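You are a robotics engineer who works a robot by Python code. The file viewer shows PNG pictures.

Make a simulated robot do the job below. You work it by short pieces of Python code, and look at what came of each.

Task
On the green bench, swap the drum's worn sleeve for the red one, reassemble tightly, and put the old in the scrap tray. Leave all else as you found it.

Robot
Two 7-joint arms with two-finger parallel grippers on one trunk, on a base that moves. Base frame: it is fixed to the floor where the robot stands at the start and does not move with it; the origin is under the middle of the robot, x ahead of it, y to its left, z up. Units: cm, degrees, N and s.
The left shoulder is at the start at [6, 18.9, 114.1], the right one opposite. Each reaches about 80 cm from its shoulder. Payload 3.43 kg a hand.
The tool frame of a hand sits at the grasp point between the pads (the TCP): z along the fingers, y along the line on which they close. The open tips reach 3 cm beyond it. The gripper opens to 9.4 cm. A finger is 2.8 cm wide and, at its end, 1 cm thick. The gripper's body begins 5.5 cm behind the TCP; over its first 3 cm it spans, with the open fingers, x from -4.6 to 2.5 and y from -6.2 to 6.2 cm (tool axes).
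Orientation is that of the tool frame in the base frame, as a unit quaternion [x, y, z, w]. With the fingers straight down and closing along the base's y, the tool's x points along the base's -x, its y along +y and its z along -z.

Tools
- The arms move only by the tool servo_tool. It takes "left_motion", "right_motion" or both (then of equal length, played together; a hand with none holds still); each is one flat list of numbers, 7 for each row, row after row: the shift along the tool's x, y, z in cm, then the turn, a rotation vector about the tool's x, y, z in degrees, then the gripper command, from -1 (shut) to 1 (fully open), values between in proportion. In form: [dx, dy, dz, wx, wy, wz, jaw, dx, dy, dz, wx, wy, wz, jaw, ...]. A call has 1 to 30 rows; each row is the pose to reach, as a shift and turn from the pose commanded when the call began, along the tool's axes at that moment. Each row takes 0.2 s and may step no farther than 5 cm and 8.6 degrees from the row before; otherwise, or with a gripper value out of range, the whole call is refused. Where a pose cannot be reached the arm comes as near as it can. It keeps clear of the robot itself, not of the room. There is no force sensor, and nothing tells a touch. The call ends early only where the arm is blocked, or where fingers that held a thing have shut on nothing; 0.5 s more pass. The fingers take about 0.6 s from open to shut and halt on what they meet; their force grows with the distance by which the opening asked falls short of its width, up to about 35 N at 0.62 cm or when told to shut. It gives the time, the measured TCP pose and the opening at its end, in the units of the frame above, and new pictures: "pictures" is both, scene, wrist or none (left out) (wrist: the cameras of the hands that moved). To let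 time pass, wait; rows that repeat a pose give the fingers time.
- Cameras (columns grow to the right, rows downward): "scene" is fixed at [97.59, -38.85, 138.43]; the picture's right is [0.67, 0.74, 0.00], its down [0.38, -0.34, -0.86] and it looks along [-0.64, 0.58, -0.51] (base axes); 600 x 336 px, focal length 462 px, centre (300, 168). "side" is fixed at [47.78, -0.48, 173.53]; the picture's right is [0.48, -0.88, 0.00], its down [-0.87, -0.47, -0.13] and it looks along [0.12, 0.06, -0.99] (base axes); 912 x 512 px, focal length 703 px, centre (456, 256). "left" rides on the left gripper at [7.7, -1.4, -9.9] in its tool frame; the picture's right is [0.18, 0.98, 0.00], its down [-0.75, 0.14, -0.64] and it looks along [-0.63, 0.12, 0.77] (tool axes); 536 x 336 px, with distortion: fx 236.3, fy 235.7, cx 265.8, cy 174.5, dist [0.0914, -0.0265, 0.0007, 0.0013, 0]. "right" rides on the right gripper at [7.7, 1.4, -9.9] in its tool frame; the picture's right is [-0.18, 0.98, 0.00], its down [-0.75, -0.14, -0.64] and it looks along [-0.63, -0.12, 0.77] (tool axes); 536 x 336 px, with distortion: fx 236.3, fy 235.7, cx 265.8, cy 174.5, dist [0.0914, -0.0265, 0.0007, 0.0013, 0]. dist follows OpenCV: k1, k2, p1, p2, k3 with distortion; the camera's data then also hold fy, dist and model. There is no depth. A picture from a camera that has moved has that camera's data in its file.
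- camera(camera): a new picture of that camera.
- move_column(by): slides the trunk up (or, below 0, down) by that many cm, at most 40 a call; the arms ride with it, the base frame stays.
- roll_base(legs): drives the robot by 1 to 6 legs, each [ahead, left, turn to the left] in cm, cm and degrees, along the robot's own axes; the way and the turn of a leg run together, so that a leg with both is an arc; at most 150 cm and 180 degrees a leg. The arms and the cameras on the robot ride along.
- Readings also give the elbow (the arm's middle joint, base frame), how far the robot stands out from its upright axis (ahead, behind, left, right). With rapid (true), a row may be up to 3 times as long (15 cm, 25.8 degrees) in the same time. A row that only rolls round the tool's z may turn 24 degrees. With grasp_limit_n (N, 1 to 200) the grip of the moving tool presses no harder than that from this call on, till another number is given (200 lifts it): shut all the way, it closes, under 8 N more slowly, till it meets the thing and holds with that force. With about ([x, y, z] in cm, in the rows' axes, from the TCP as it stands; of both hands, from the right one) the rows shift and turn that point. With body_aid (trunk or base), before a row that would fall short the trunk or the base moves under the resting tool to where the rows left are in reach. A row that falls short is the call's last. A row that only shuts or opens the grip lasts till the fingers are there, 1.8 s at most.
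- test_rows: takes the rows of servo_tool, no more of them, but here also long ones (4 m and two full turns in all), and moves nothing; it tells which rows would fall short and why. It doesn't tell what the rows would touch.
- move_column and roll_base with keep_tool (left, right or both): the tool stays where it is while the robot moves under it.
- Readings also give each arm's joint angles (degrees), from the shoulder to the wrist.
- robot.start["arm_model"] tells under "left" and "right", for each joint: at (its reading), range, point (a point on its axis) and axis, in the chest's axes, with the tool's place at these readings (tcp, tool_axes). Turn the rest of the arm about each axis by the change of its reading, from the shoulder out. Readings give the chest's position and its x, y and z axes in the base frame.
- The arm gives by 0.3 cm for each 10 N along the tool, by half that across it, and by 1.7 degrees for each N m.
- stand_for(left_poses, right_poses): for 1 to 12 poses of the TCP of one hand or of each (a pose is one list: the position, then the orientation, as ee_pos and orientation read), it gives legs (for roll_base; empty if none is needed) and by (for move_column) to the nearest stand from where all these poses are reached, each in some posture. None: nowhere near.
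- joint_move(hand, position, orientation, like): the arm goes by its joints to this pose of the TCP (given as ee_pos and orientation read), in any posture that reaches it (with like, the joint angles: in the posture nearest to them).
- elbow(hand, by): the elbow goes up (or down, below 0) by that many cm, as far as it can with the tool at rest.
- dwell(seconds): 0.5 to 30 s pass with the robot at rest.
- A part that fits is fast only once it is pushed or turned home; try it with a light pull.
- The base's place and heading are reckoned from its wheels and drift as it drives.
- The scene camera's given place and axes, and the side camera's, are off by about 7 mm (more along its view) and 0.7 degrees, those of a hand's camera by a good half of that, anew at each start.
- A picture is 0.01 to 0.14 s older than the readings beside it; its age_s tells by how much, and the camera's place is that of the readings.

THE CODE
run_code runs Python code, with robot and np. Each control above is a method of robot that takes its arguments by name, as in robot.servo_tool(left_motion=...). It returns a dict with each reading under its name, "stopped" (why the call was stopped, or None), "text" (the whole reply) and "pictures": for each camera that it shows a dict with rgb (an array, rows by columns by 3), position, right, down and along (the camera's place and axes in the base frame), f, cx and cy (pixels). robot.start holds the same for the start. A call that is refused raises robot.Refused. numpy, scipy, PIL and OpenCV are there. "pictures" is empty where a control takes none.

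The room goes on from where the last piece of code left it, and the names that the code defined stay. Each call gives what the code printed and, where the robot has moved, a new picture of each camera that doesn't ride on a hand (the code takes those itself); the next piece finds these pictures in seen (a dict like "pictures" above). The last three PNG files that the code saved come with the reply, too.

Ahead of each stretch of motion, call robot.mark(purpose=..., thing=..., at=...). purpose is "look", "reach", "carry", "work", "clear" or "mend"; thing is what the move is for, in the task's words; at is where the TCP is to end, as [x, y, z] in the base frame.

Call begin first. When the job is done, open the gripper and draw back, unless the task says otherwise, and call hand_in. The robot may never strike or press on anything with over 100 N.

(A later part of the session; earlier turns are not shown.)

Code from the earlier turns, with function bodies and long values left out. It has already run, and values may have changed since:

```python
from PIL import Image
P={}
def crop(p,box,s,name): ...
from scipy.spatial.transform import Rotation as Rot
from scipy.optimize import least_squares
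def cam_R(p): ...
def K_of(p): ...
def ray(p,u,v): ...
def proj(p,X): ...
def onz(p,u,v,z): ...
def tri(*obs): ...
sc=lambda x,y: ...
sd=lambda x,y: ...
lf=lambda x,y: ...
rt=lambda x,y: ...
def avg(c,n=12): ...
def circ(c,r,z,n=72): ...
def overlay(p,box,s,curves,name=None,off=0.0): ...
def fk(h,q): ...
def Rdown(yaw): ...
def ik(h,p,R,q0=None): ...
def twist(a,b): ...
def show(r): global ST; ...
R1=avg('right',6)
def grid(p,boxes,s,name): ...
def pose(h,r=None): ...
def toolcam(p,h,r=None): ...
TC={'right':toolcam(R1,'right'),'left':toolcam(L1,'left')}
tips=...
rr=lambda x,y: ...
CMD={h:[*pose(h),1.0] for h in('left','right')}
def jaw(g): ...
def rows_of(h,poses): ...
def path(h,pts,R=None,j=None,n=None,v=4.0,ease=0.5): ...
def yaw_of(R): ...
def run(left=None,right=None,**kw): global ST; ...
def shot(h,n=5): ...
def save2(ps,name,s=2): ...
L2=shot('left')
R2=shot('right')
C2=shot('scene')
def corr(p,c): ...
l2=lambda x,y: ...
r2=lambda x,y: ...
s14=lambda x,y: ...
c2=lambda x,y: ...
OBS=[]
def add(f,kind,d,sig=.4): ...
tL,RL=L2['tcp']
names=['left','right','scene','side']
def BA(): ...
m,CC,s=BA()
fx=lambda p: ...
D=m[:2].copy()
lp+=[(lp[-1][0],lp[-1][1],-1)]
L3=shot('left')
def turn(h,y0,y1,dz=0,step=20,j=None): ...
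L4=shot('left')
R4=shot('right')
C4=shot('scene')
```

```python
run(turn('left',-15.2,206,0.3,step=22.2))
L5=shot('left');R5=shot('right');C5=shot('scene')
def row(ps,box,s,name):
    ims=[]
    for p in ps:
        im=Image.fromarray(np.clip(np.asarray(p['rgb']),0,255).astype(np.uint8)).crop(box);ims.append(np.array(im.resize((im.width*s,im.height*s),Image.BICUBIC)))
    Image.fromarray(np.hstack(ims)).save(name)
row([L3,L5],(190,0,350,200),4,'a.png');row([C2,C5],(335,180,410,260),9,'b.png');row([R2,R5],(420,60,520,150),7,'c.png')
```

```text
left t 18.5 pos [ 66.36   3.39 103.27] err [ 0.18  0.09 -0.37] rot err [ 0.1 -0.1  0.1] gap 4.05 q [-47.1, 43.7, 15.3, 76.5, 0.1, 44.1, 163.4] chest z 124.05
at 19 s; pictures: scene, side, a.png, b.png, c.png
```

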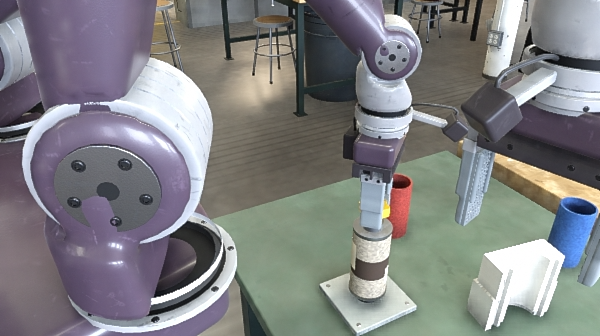

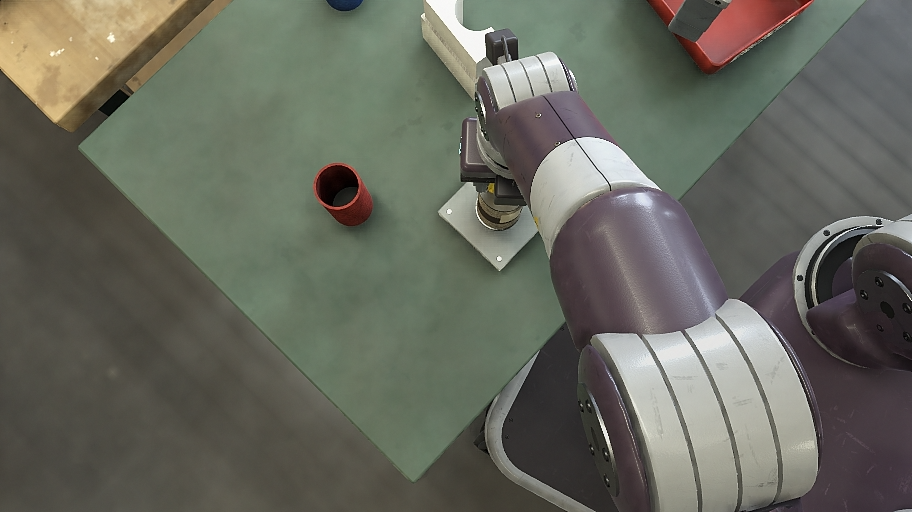

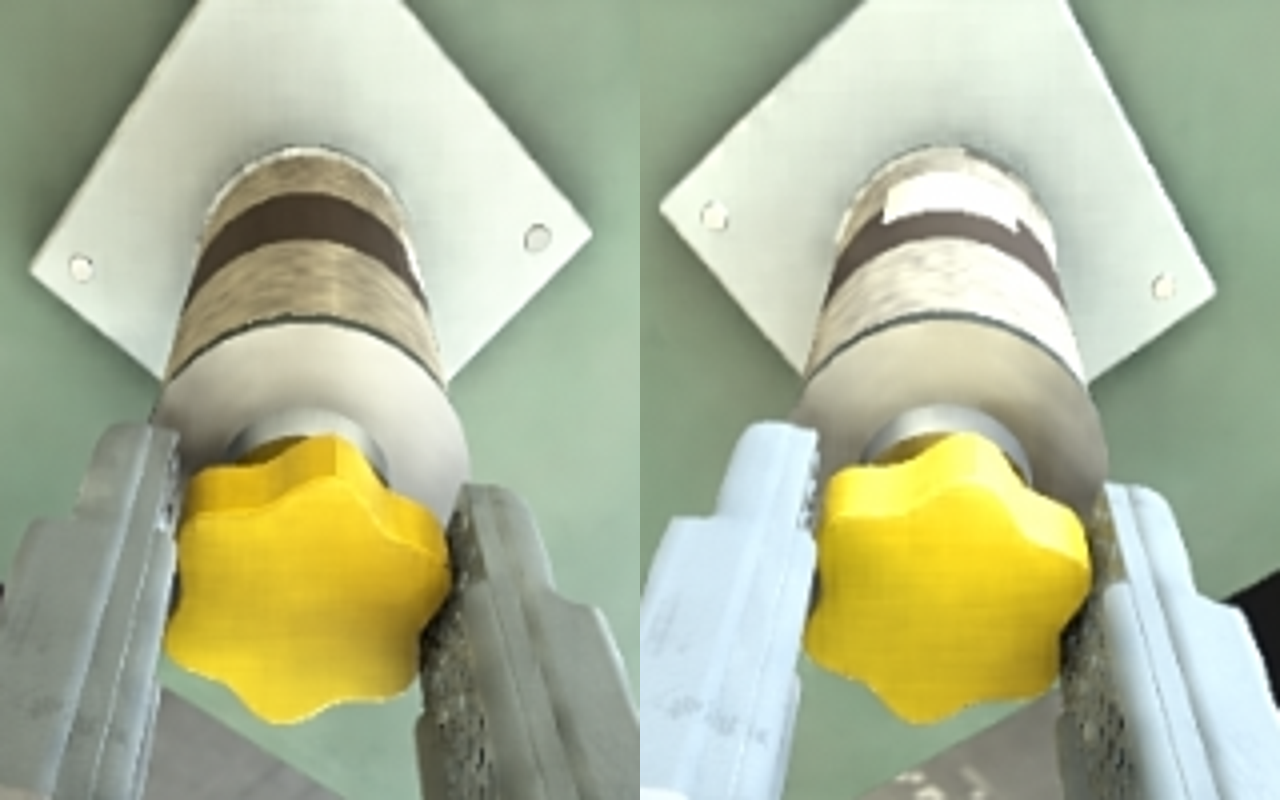

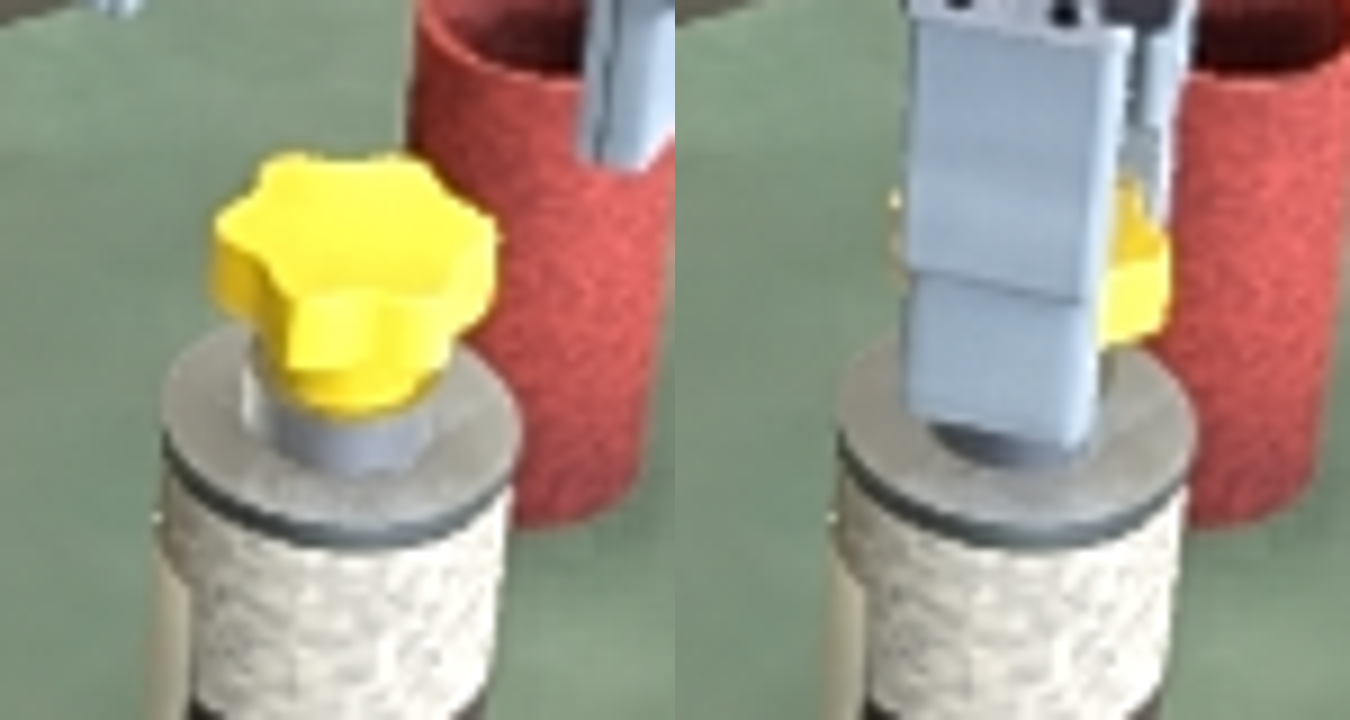

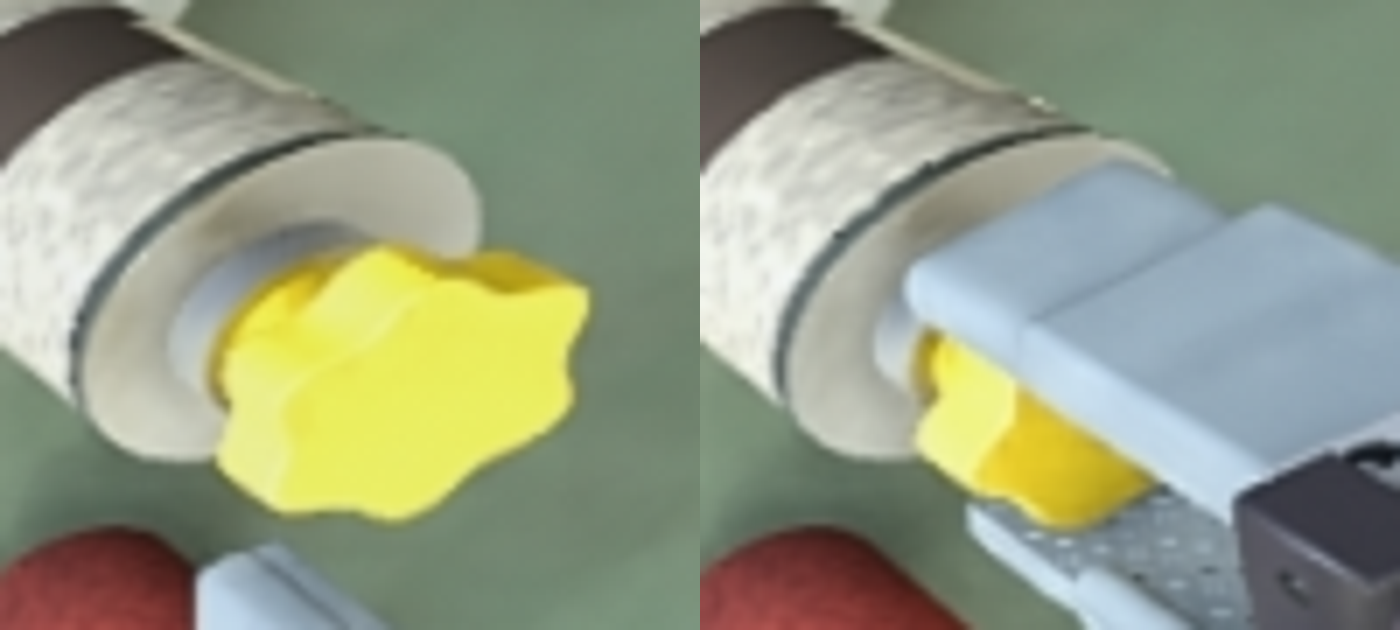

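```python
def regrip(h,y0,y1,z):
    p0,R0,_=CMD[h]
    a=[(p0,R0,jaw(6))]+turn(h,y0,y1,z-p0[2],step=23.5,j=jaw(6));a+=[(a[-1][0],a[-1][1],-1)]
    return a
run(regrip('left',206,-94,103.45))
L6=shot('left')
run(turn('left',-94,206,0.45,step=23.5))
L7=shot('left');R7=shot('right')
row([L6,L7],(190,0,350,200),4,'a.png');row([R5,R7],(420,60,520,150),7,'c.png')
```

```text
left t 22.9 pos [ 66.25   3.43 103.36] err [ 0.07  0.13 -0.09] rot err [ 0.1  0.2 -0.1] gap 4.05 q [-47.2, 45.1, 13.4, 77.2, -0.1, 44.4, -136.6] chest z 124.17
left t 25.9 pos [ 66.27   3.32 103.46] err [ 0.09  0.02 -0.44] rot err [ 0.1 -0.1  0. ] gap 4.05 q [-47.2, 43.2, 16.1, 76.1, 0.1, 44.2, 163.5] chest z 124.22
at 26 s; pictures: scene, side, a.png, c.png
```

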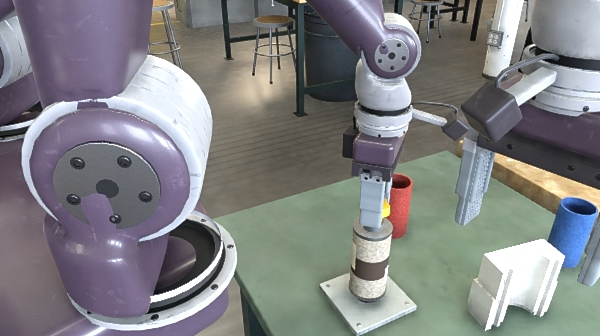

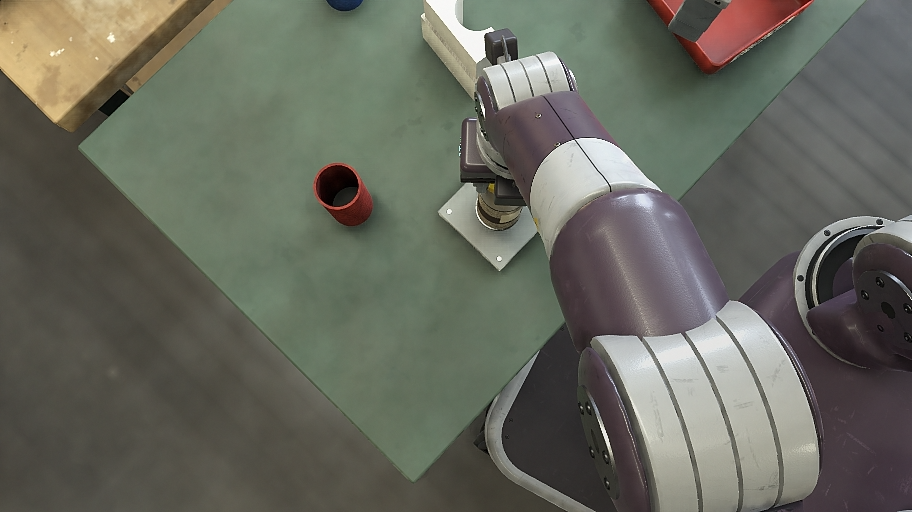

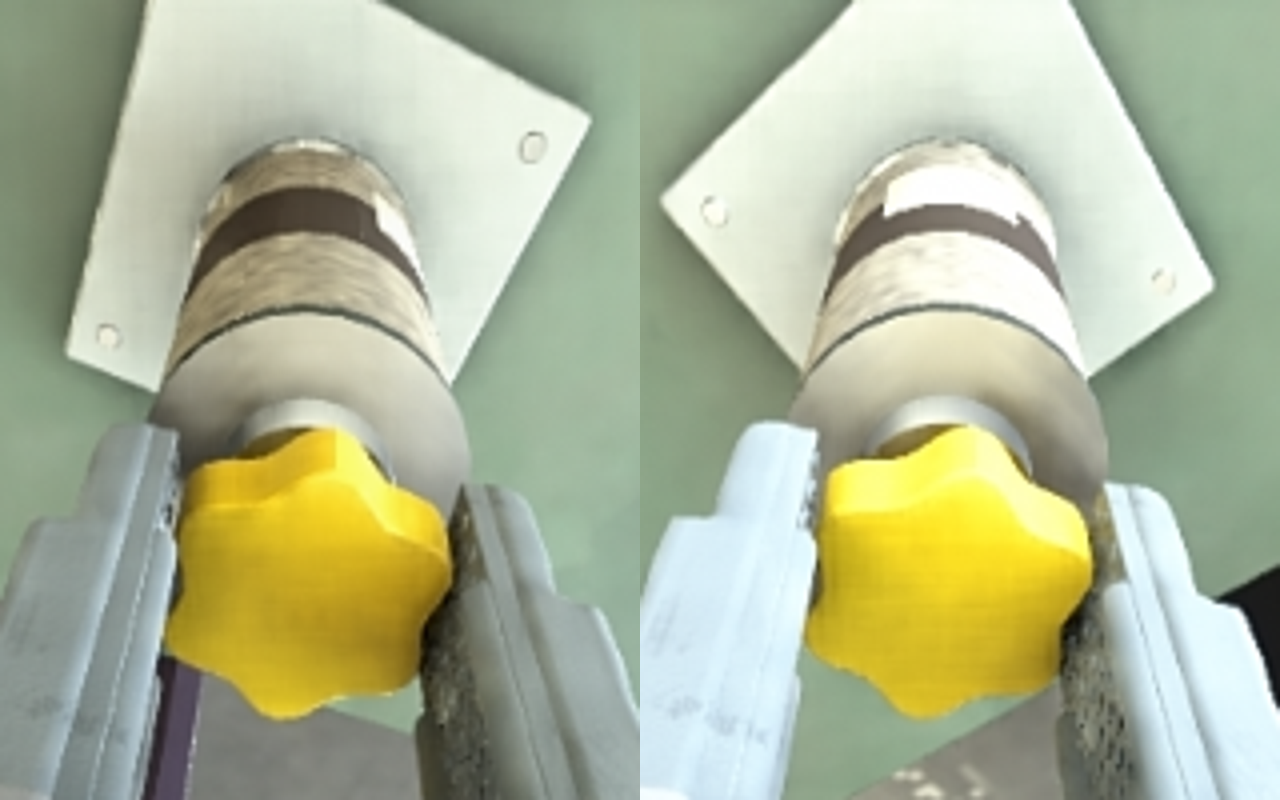

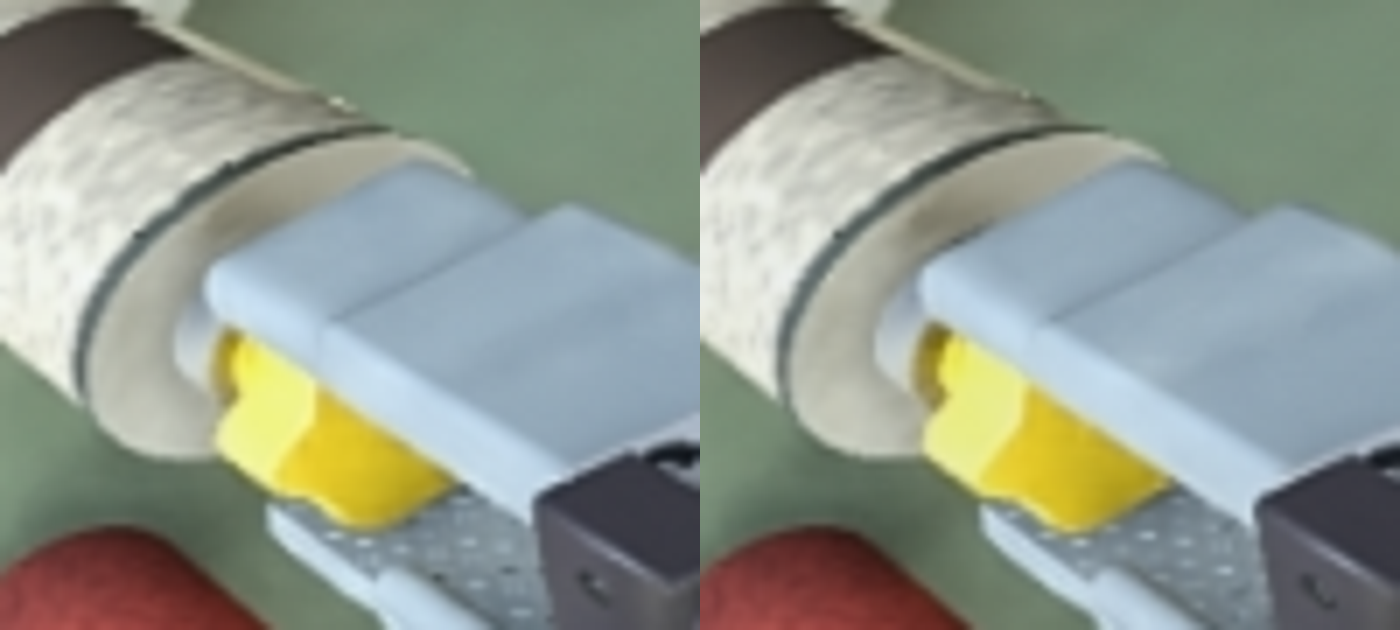

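```python
run(regrip('left',206,-94,103.55)+[(np.array([D[0],D[1],103.55+.5*i/13]),Rdown(-94+300*i/13),-1) for i in range(1,14)])
L8=shot('left');R8=shot('right')
row([L7,L8],(190,0,350,200),4,'a.png');row([R7,R8],(420,60,520,150),7,'c.png')
```

```text
left t 32.8 pos [ 66.3    3.33 103.44] err [ 0.12  0.03 -0.61] rot err [ 0.1 -0.1  0.2] gap 4.05 q [-47.2, 43.4, 15.9, 76.3, 0.1, 44.0, 163.6] chest z 124.42
at 33 s; pictures: scene, side, a.png, c.png
```

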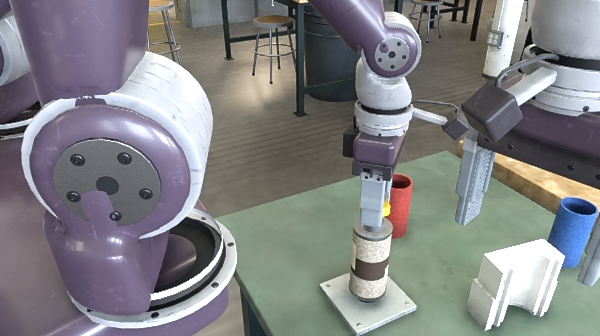

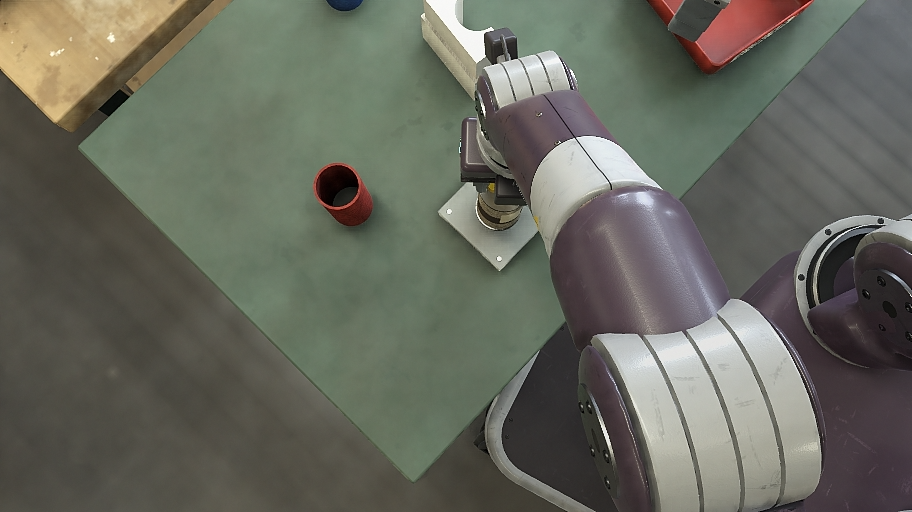

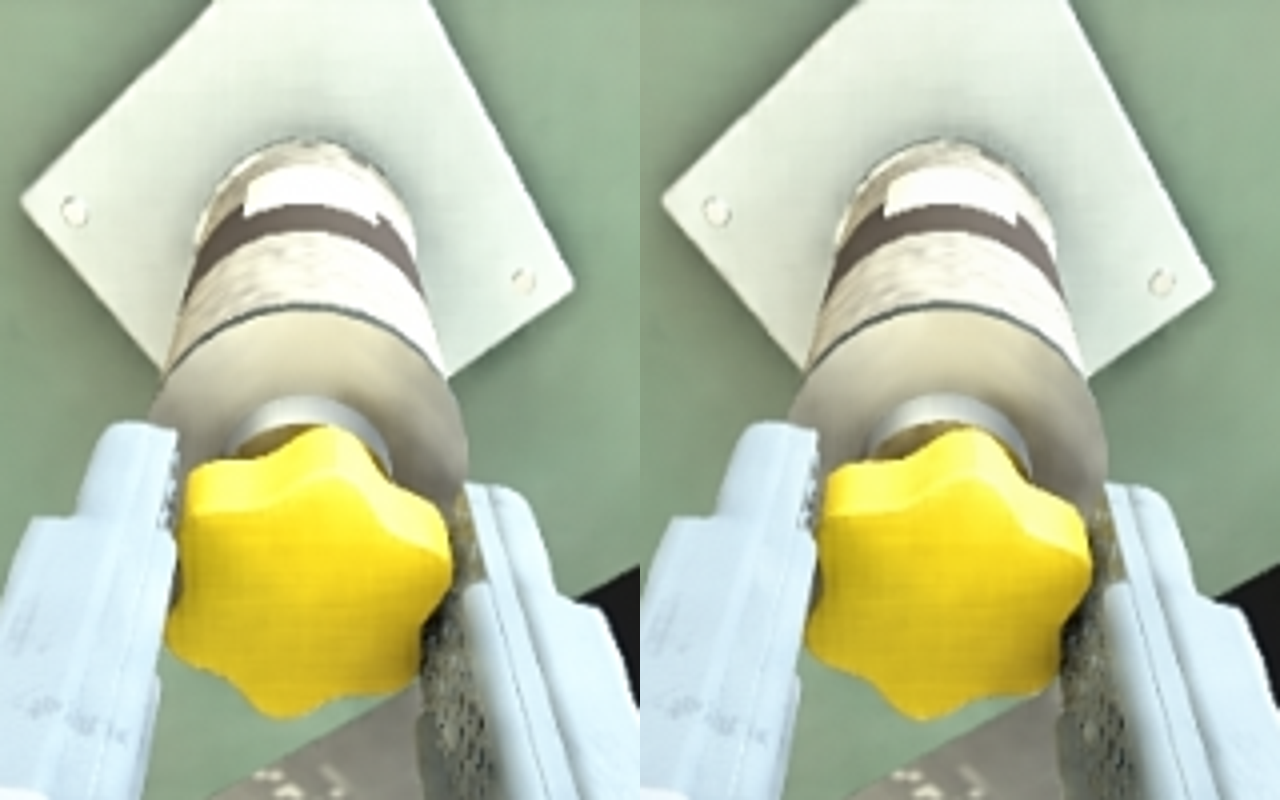

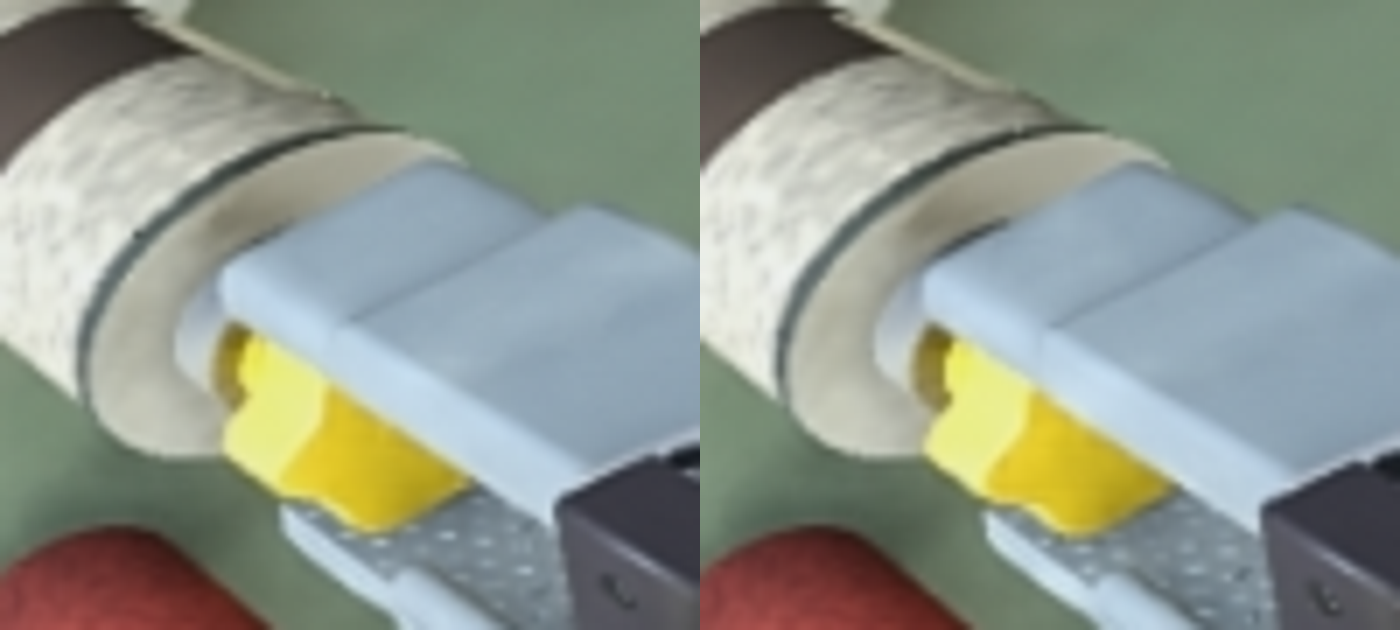

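```python
def unscrew(z,dz=.42):
    return run(regrip('left',206,-94,z)+[(np.array([D[0],D[1],z+dz*i/13]),Rdown(-94+300*i/13),-1) for i in range(1,14)])
unscrew(103.62)
L9=shot('left');R9=shot('right')
row([L8,L9],(190,0,350,200),4,'a.png');row([R8,R9],(420,60,520,150),7,'c.png')
```

```text
left t 39.6 pos [ 66.31   3.34 103.49] err [ 0.13  0.04 -0.55] rot err [-0.1 -0.2  0.1] gap 4.05 q [-47.2, 41.9, 19.3, 73.8, 0.2, 44.8, 163.5] chest z 124.42
at 40 s; pictures: scene, side, a.png, c.png
```

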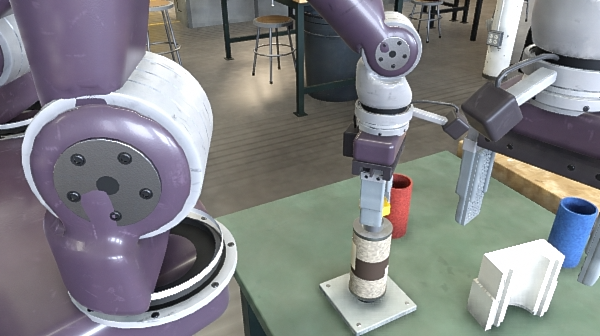

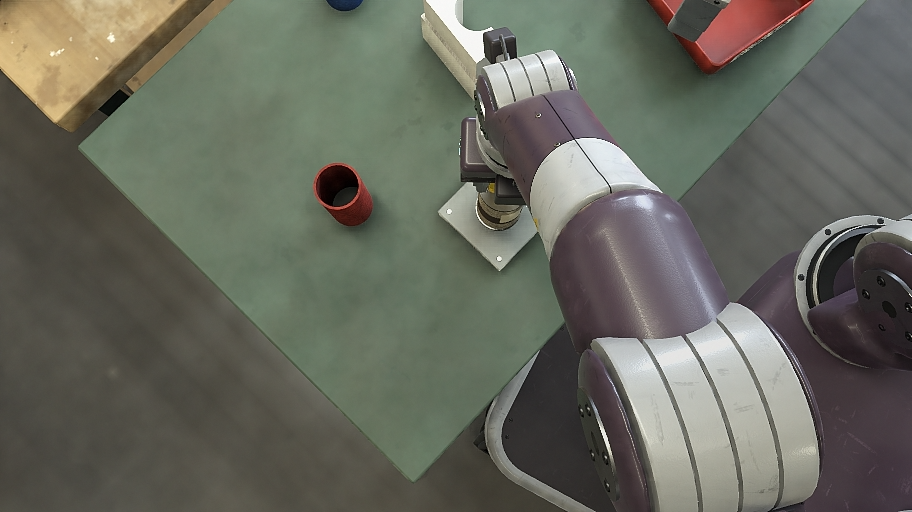

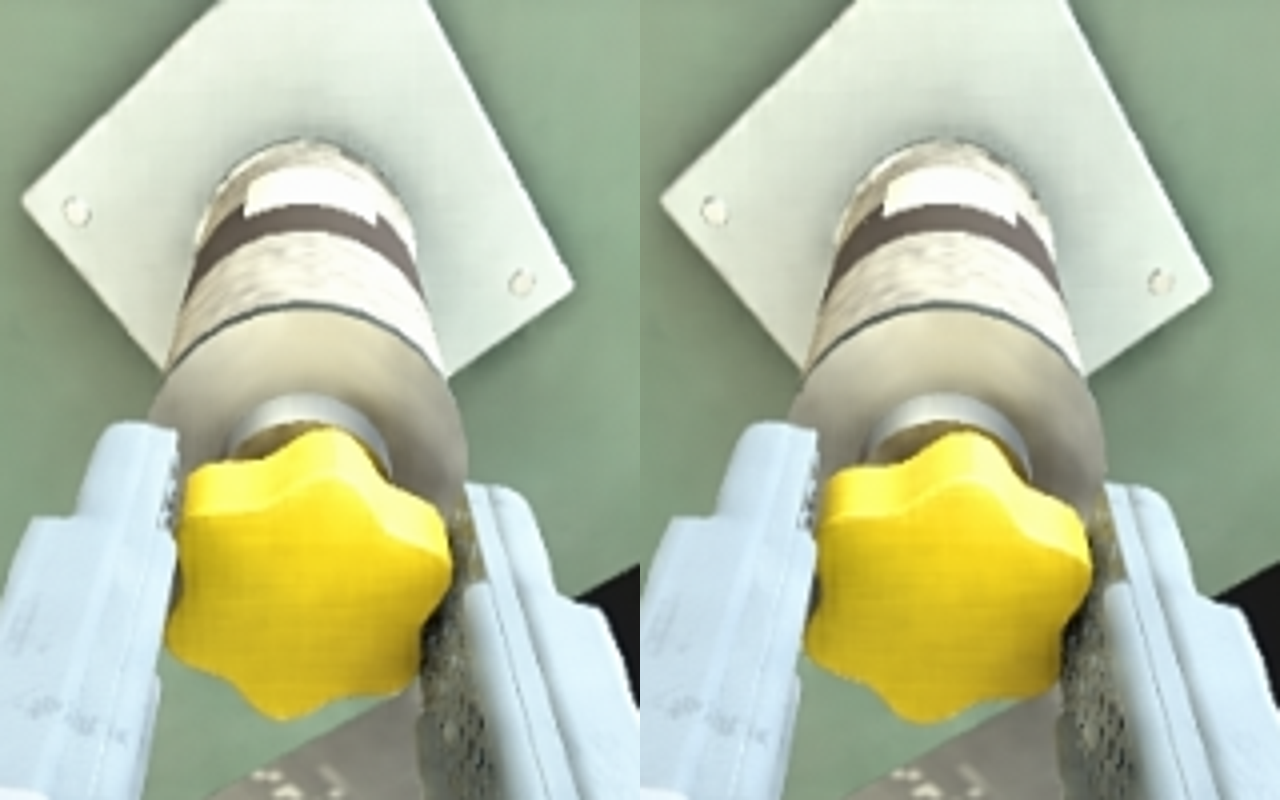

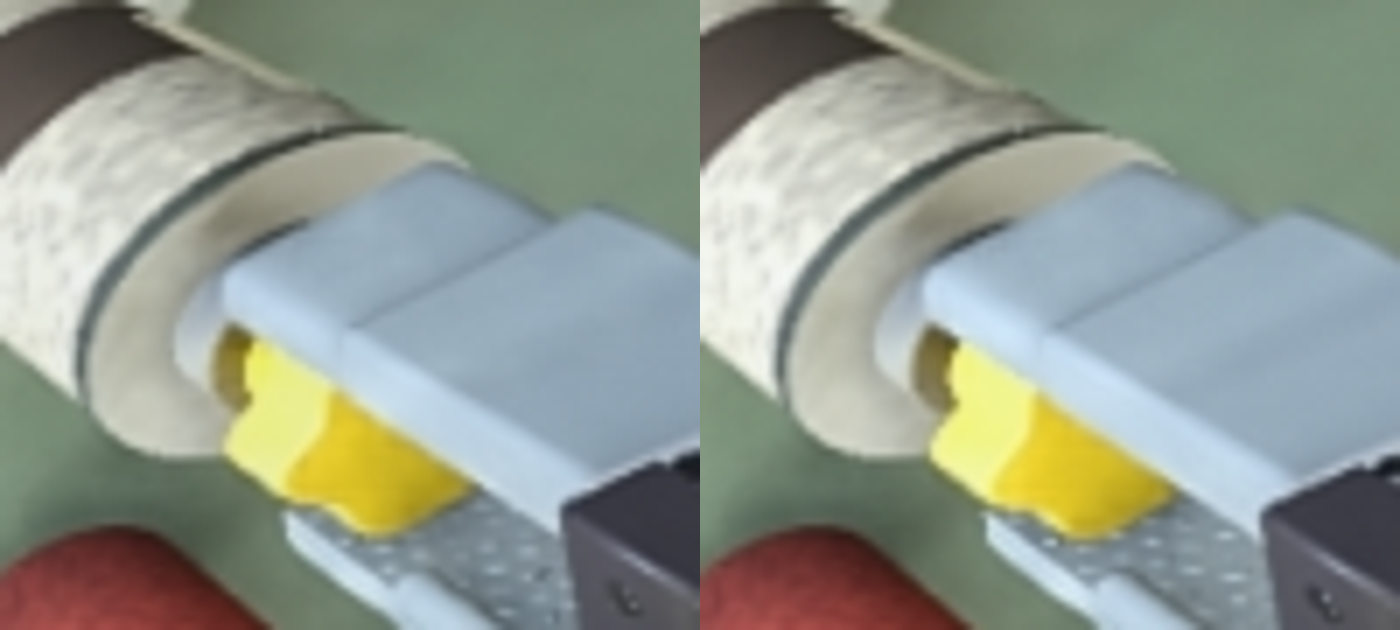

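```python
run(regrip('left',206,-94,103.75))
L10a=shot('left')
run(turn('left',-94,206,0.45,step=23.5))
L10=shot('left');R10=shot('right')
row([L10a,L10],(190,0,350,200),4,'a.png');row([R9,R10],(420,60,520,150),7,'c.png')
```

```text
left t 43.8 pos [ 66.22   3.5  103.67] err [ 0.04  0.2  -0.08] rot err [ 0.   0.2 -0.1] gap 4.05 q [-47.1, 41.9, 20.0, 72.5, -0.2, 45.7, -136.7] chest z 124.36
left t 46.9 pos [ 66.25   3.46 104.27] err [0.07 0.16 0.07] rot err [-0.1  0.1  0. ] gap 4.05 q [-47.1, 41.0, 20.7, 71.9, 0.0, 46.4, 163.3] chest z 124.45
at 47 s; pictures: scene, side, a.png, c.png
```

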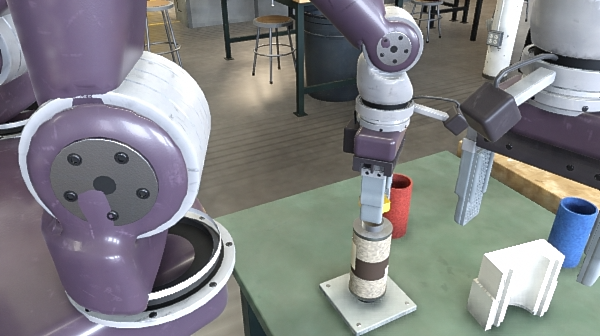

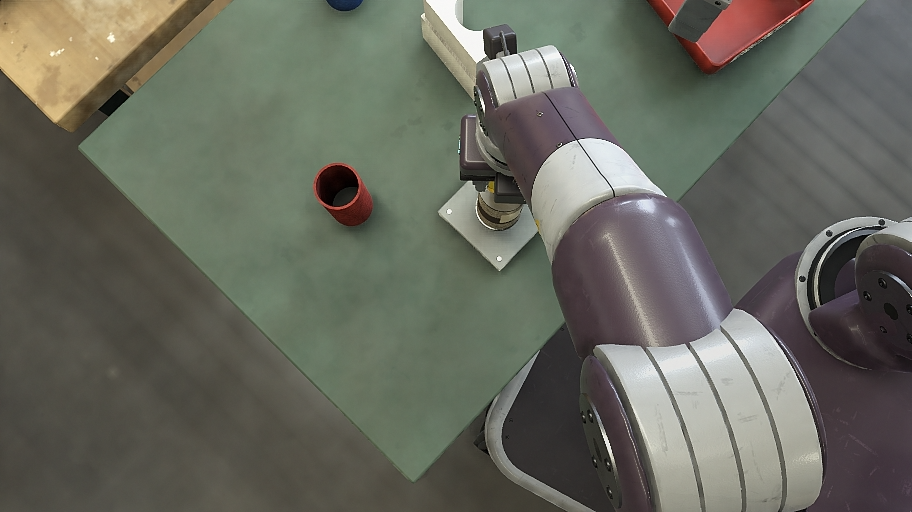

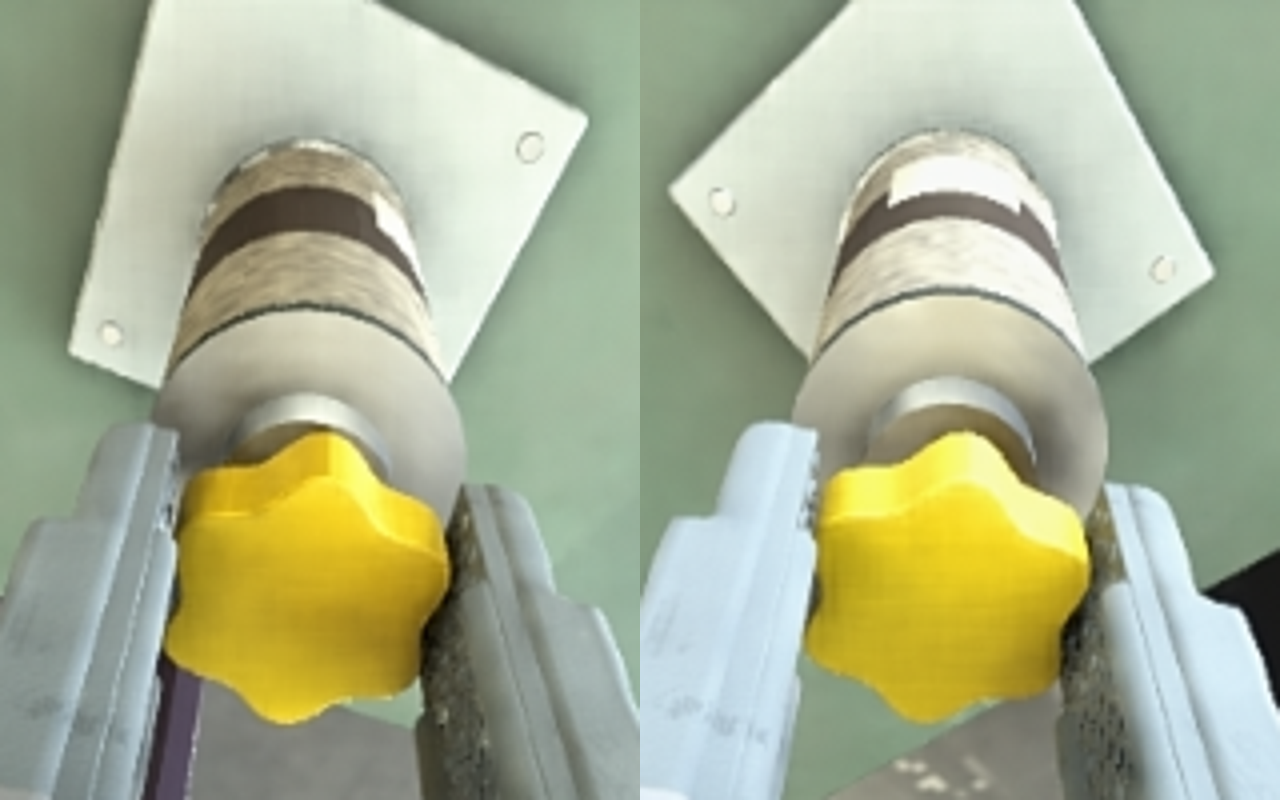

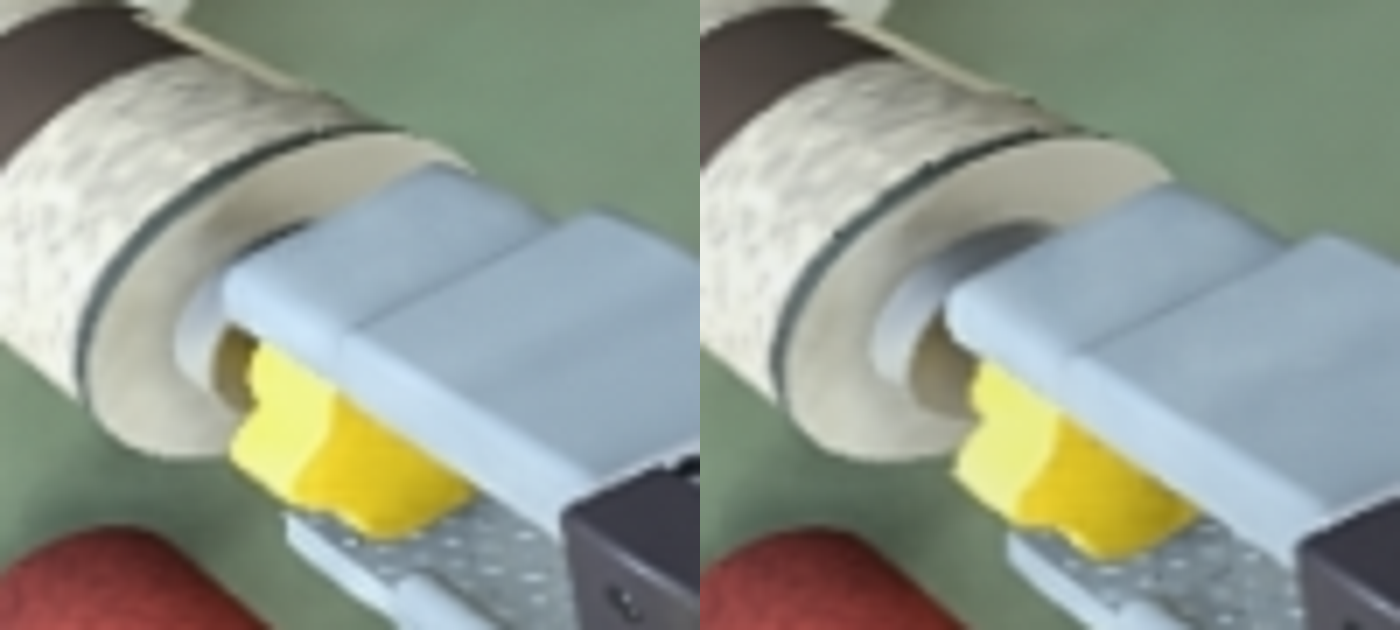

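```python
robot.mark(purpose='carry',thing="drum's knob",at=[D[0],D[1],109.5])
run(path('left',[[D[0],D[1],109.5]],n=4))
L11=shot('left');R11=shot('right');C11=shot('scene')
row([L11],(190,0,350,200),5,'a.png');row([C11],(325,150,425,260),9,'b.png');row([R11],(400,50,536,190),7,'c.png')
```

```text
left t 48.7 pos [ 66.21   3.26 109.47] err [ 0.03 -0.04 -0.03] rot err [-0.1  0.1 -0.1] gap 4.05 q [-47.2, 35.7, 18.4, 73.4, -0.1, 52.5, 163.4] chest z 124.44
at 49 s; pictures: scene, side, a.png, b.png, c.png
```

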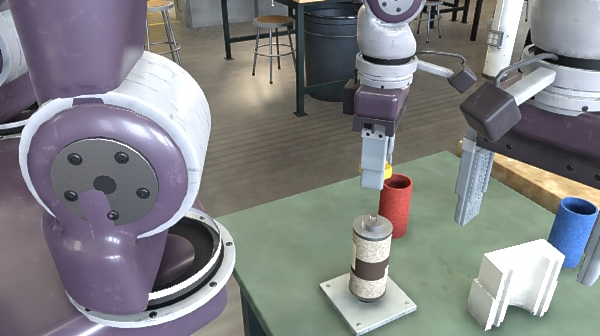

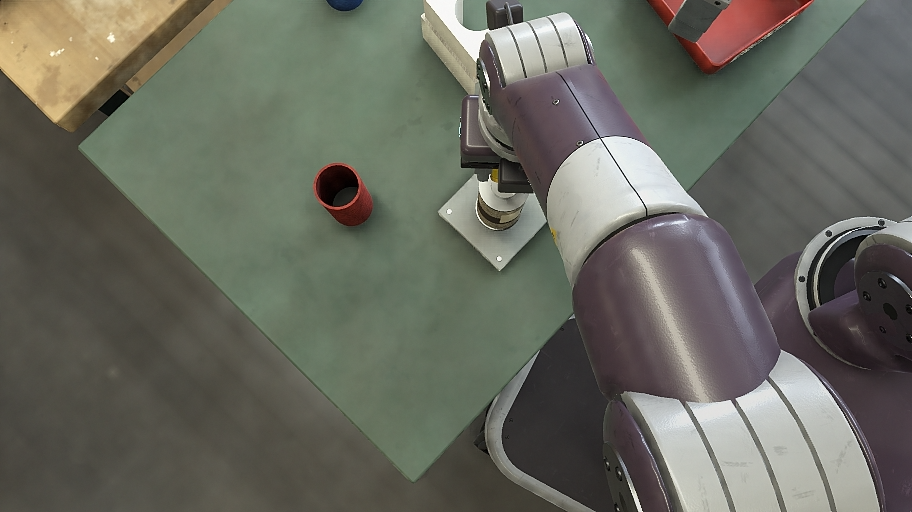

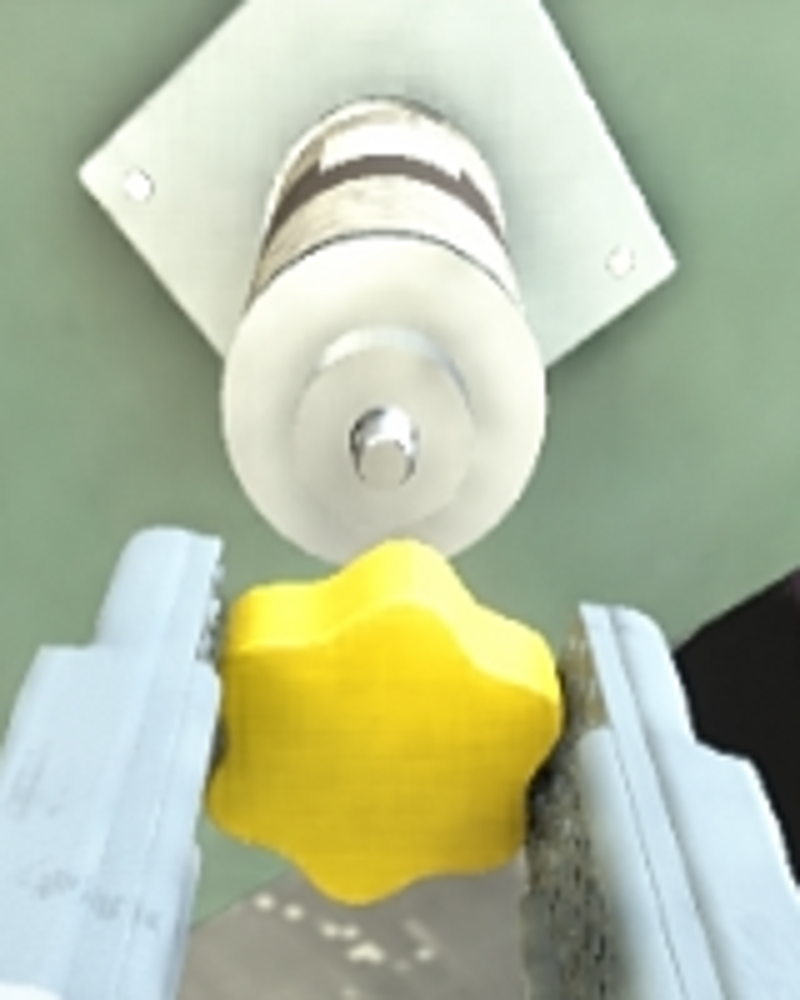

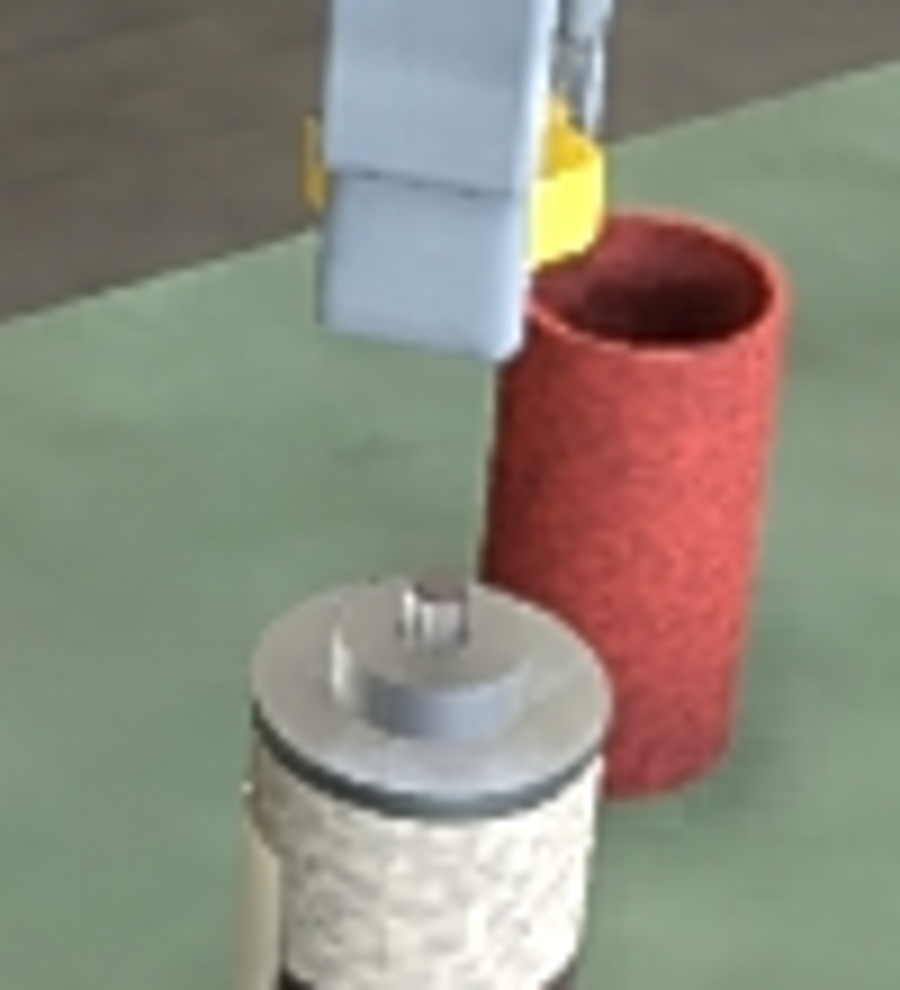

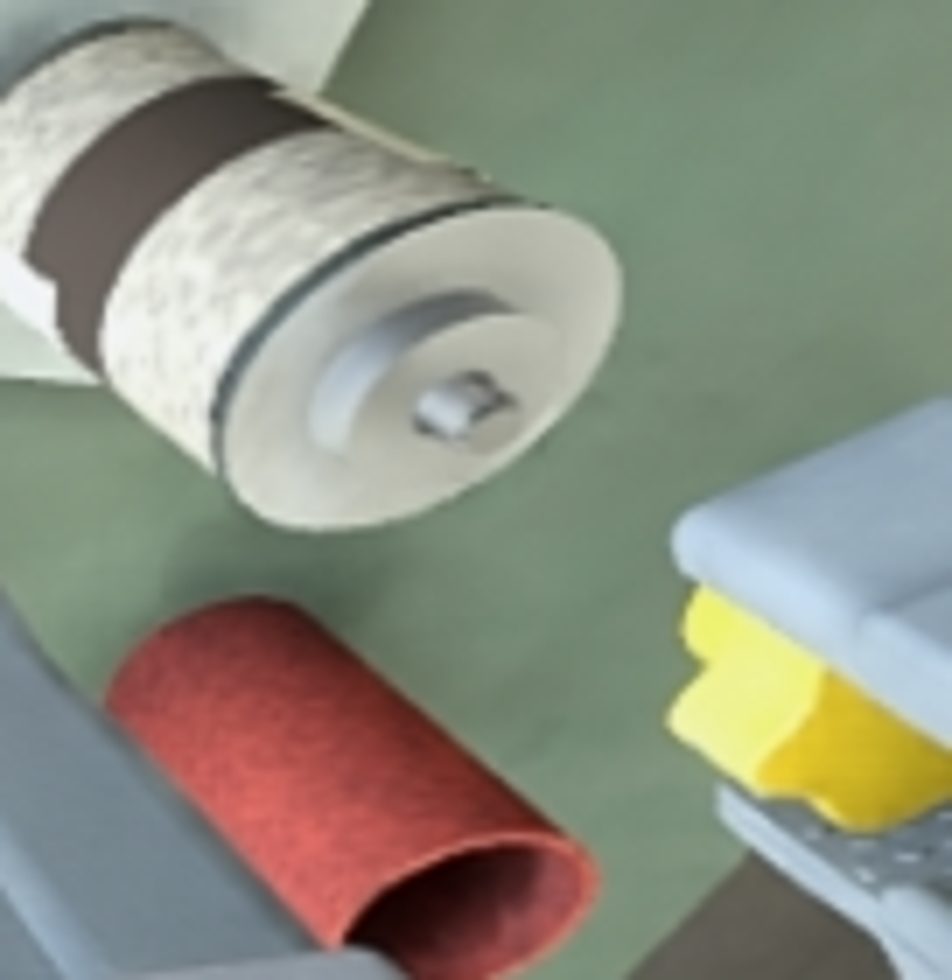

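```python
l11=lambda x,y:(L11,190+x/5,y/5)
add(l11,'c',{2:(78,172),0:(679,264)});add(l11,'b',{2:(138,185),0:(620,262)})
l4=lambda x,y:(L4,x/2,(y-672)/2)
add(l4,'c',{2:(666,704),0:(428,876)},.8);add(l4,'b',{2:(638.5,722.5),0:(445,861),1:(460.5,679)},.8)
m,CC,s=BA();print(m.round(2));print({k:v.round(2) for k,v in CC.items()});print(np.sqrt(np.mean(s.fun**2)),np.abs(s.fun).max())
print('stud top',tri((fx(L11),190+382/5,463/5),(fx(C11),325+440/9,150+587/9),(fx(R11),400+492/7,50+418/7)))
cs=[circ(m,.5,100.1,24),circ(m,1.5,99.3,40),circ(m,1.5,98.3,40),circ(m,2.8,98.3),circ(m,2.8,97.9),circ(m,2.8,87.3)]
overlay(fx(L11),(210,10,330,130),8,cs,'a.png');overlay(fx(C11),(335,200,410,310),10,cs,'b.png');overlay(fx(R11),(385,45,505,135),9,cs,'c.png')
```

```text
[ 66.22   3.27 -61.01   7.69  84.77   6.22  84.85 101.84   2.12  44.78
  58.19  20.32  94.56]
{'left': array([-0.1 ,  0.08,  0.37, -0.31,  0.06, -0.13]), 'right': array([-0.01,  0.13,  0.27,  0.55,  0.48,  0.16]), 'scene': array([-0.67, -0.28, -0.37, -0.41,  0.71,  1.1 ]), 'side': array([ 0.38, -0.43,  0.65, -0.07, -0.19,  0.55])}
0.7698043999001367 2.9852329918480387
stud top (array([ 66.15,   3.28, 100.07]), [0.05, 0.09, 0.09])
at 49 s; pictures: a.png, b.png, c.png
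```

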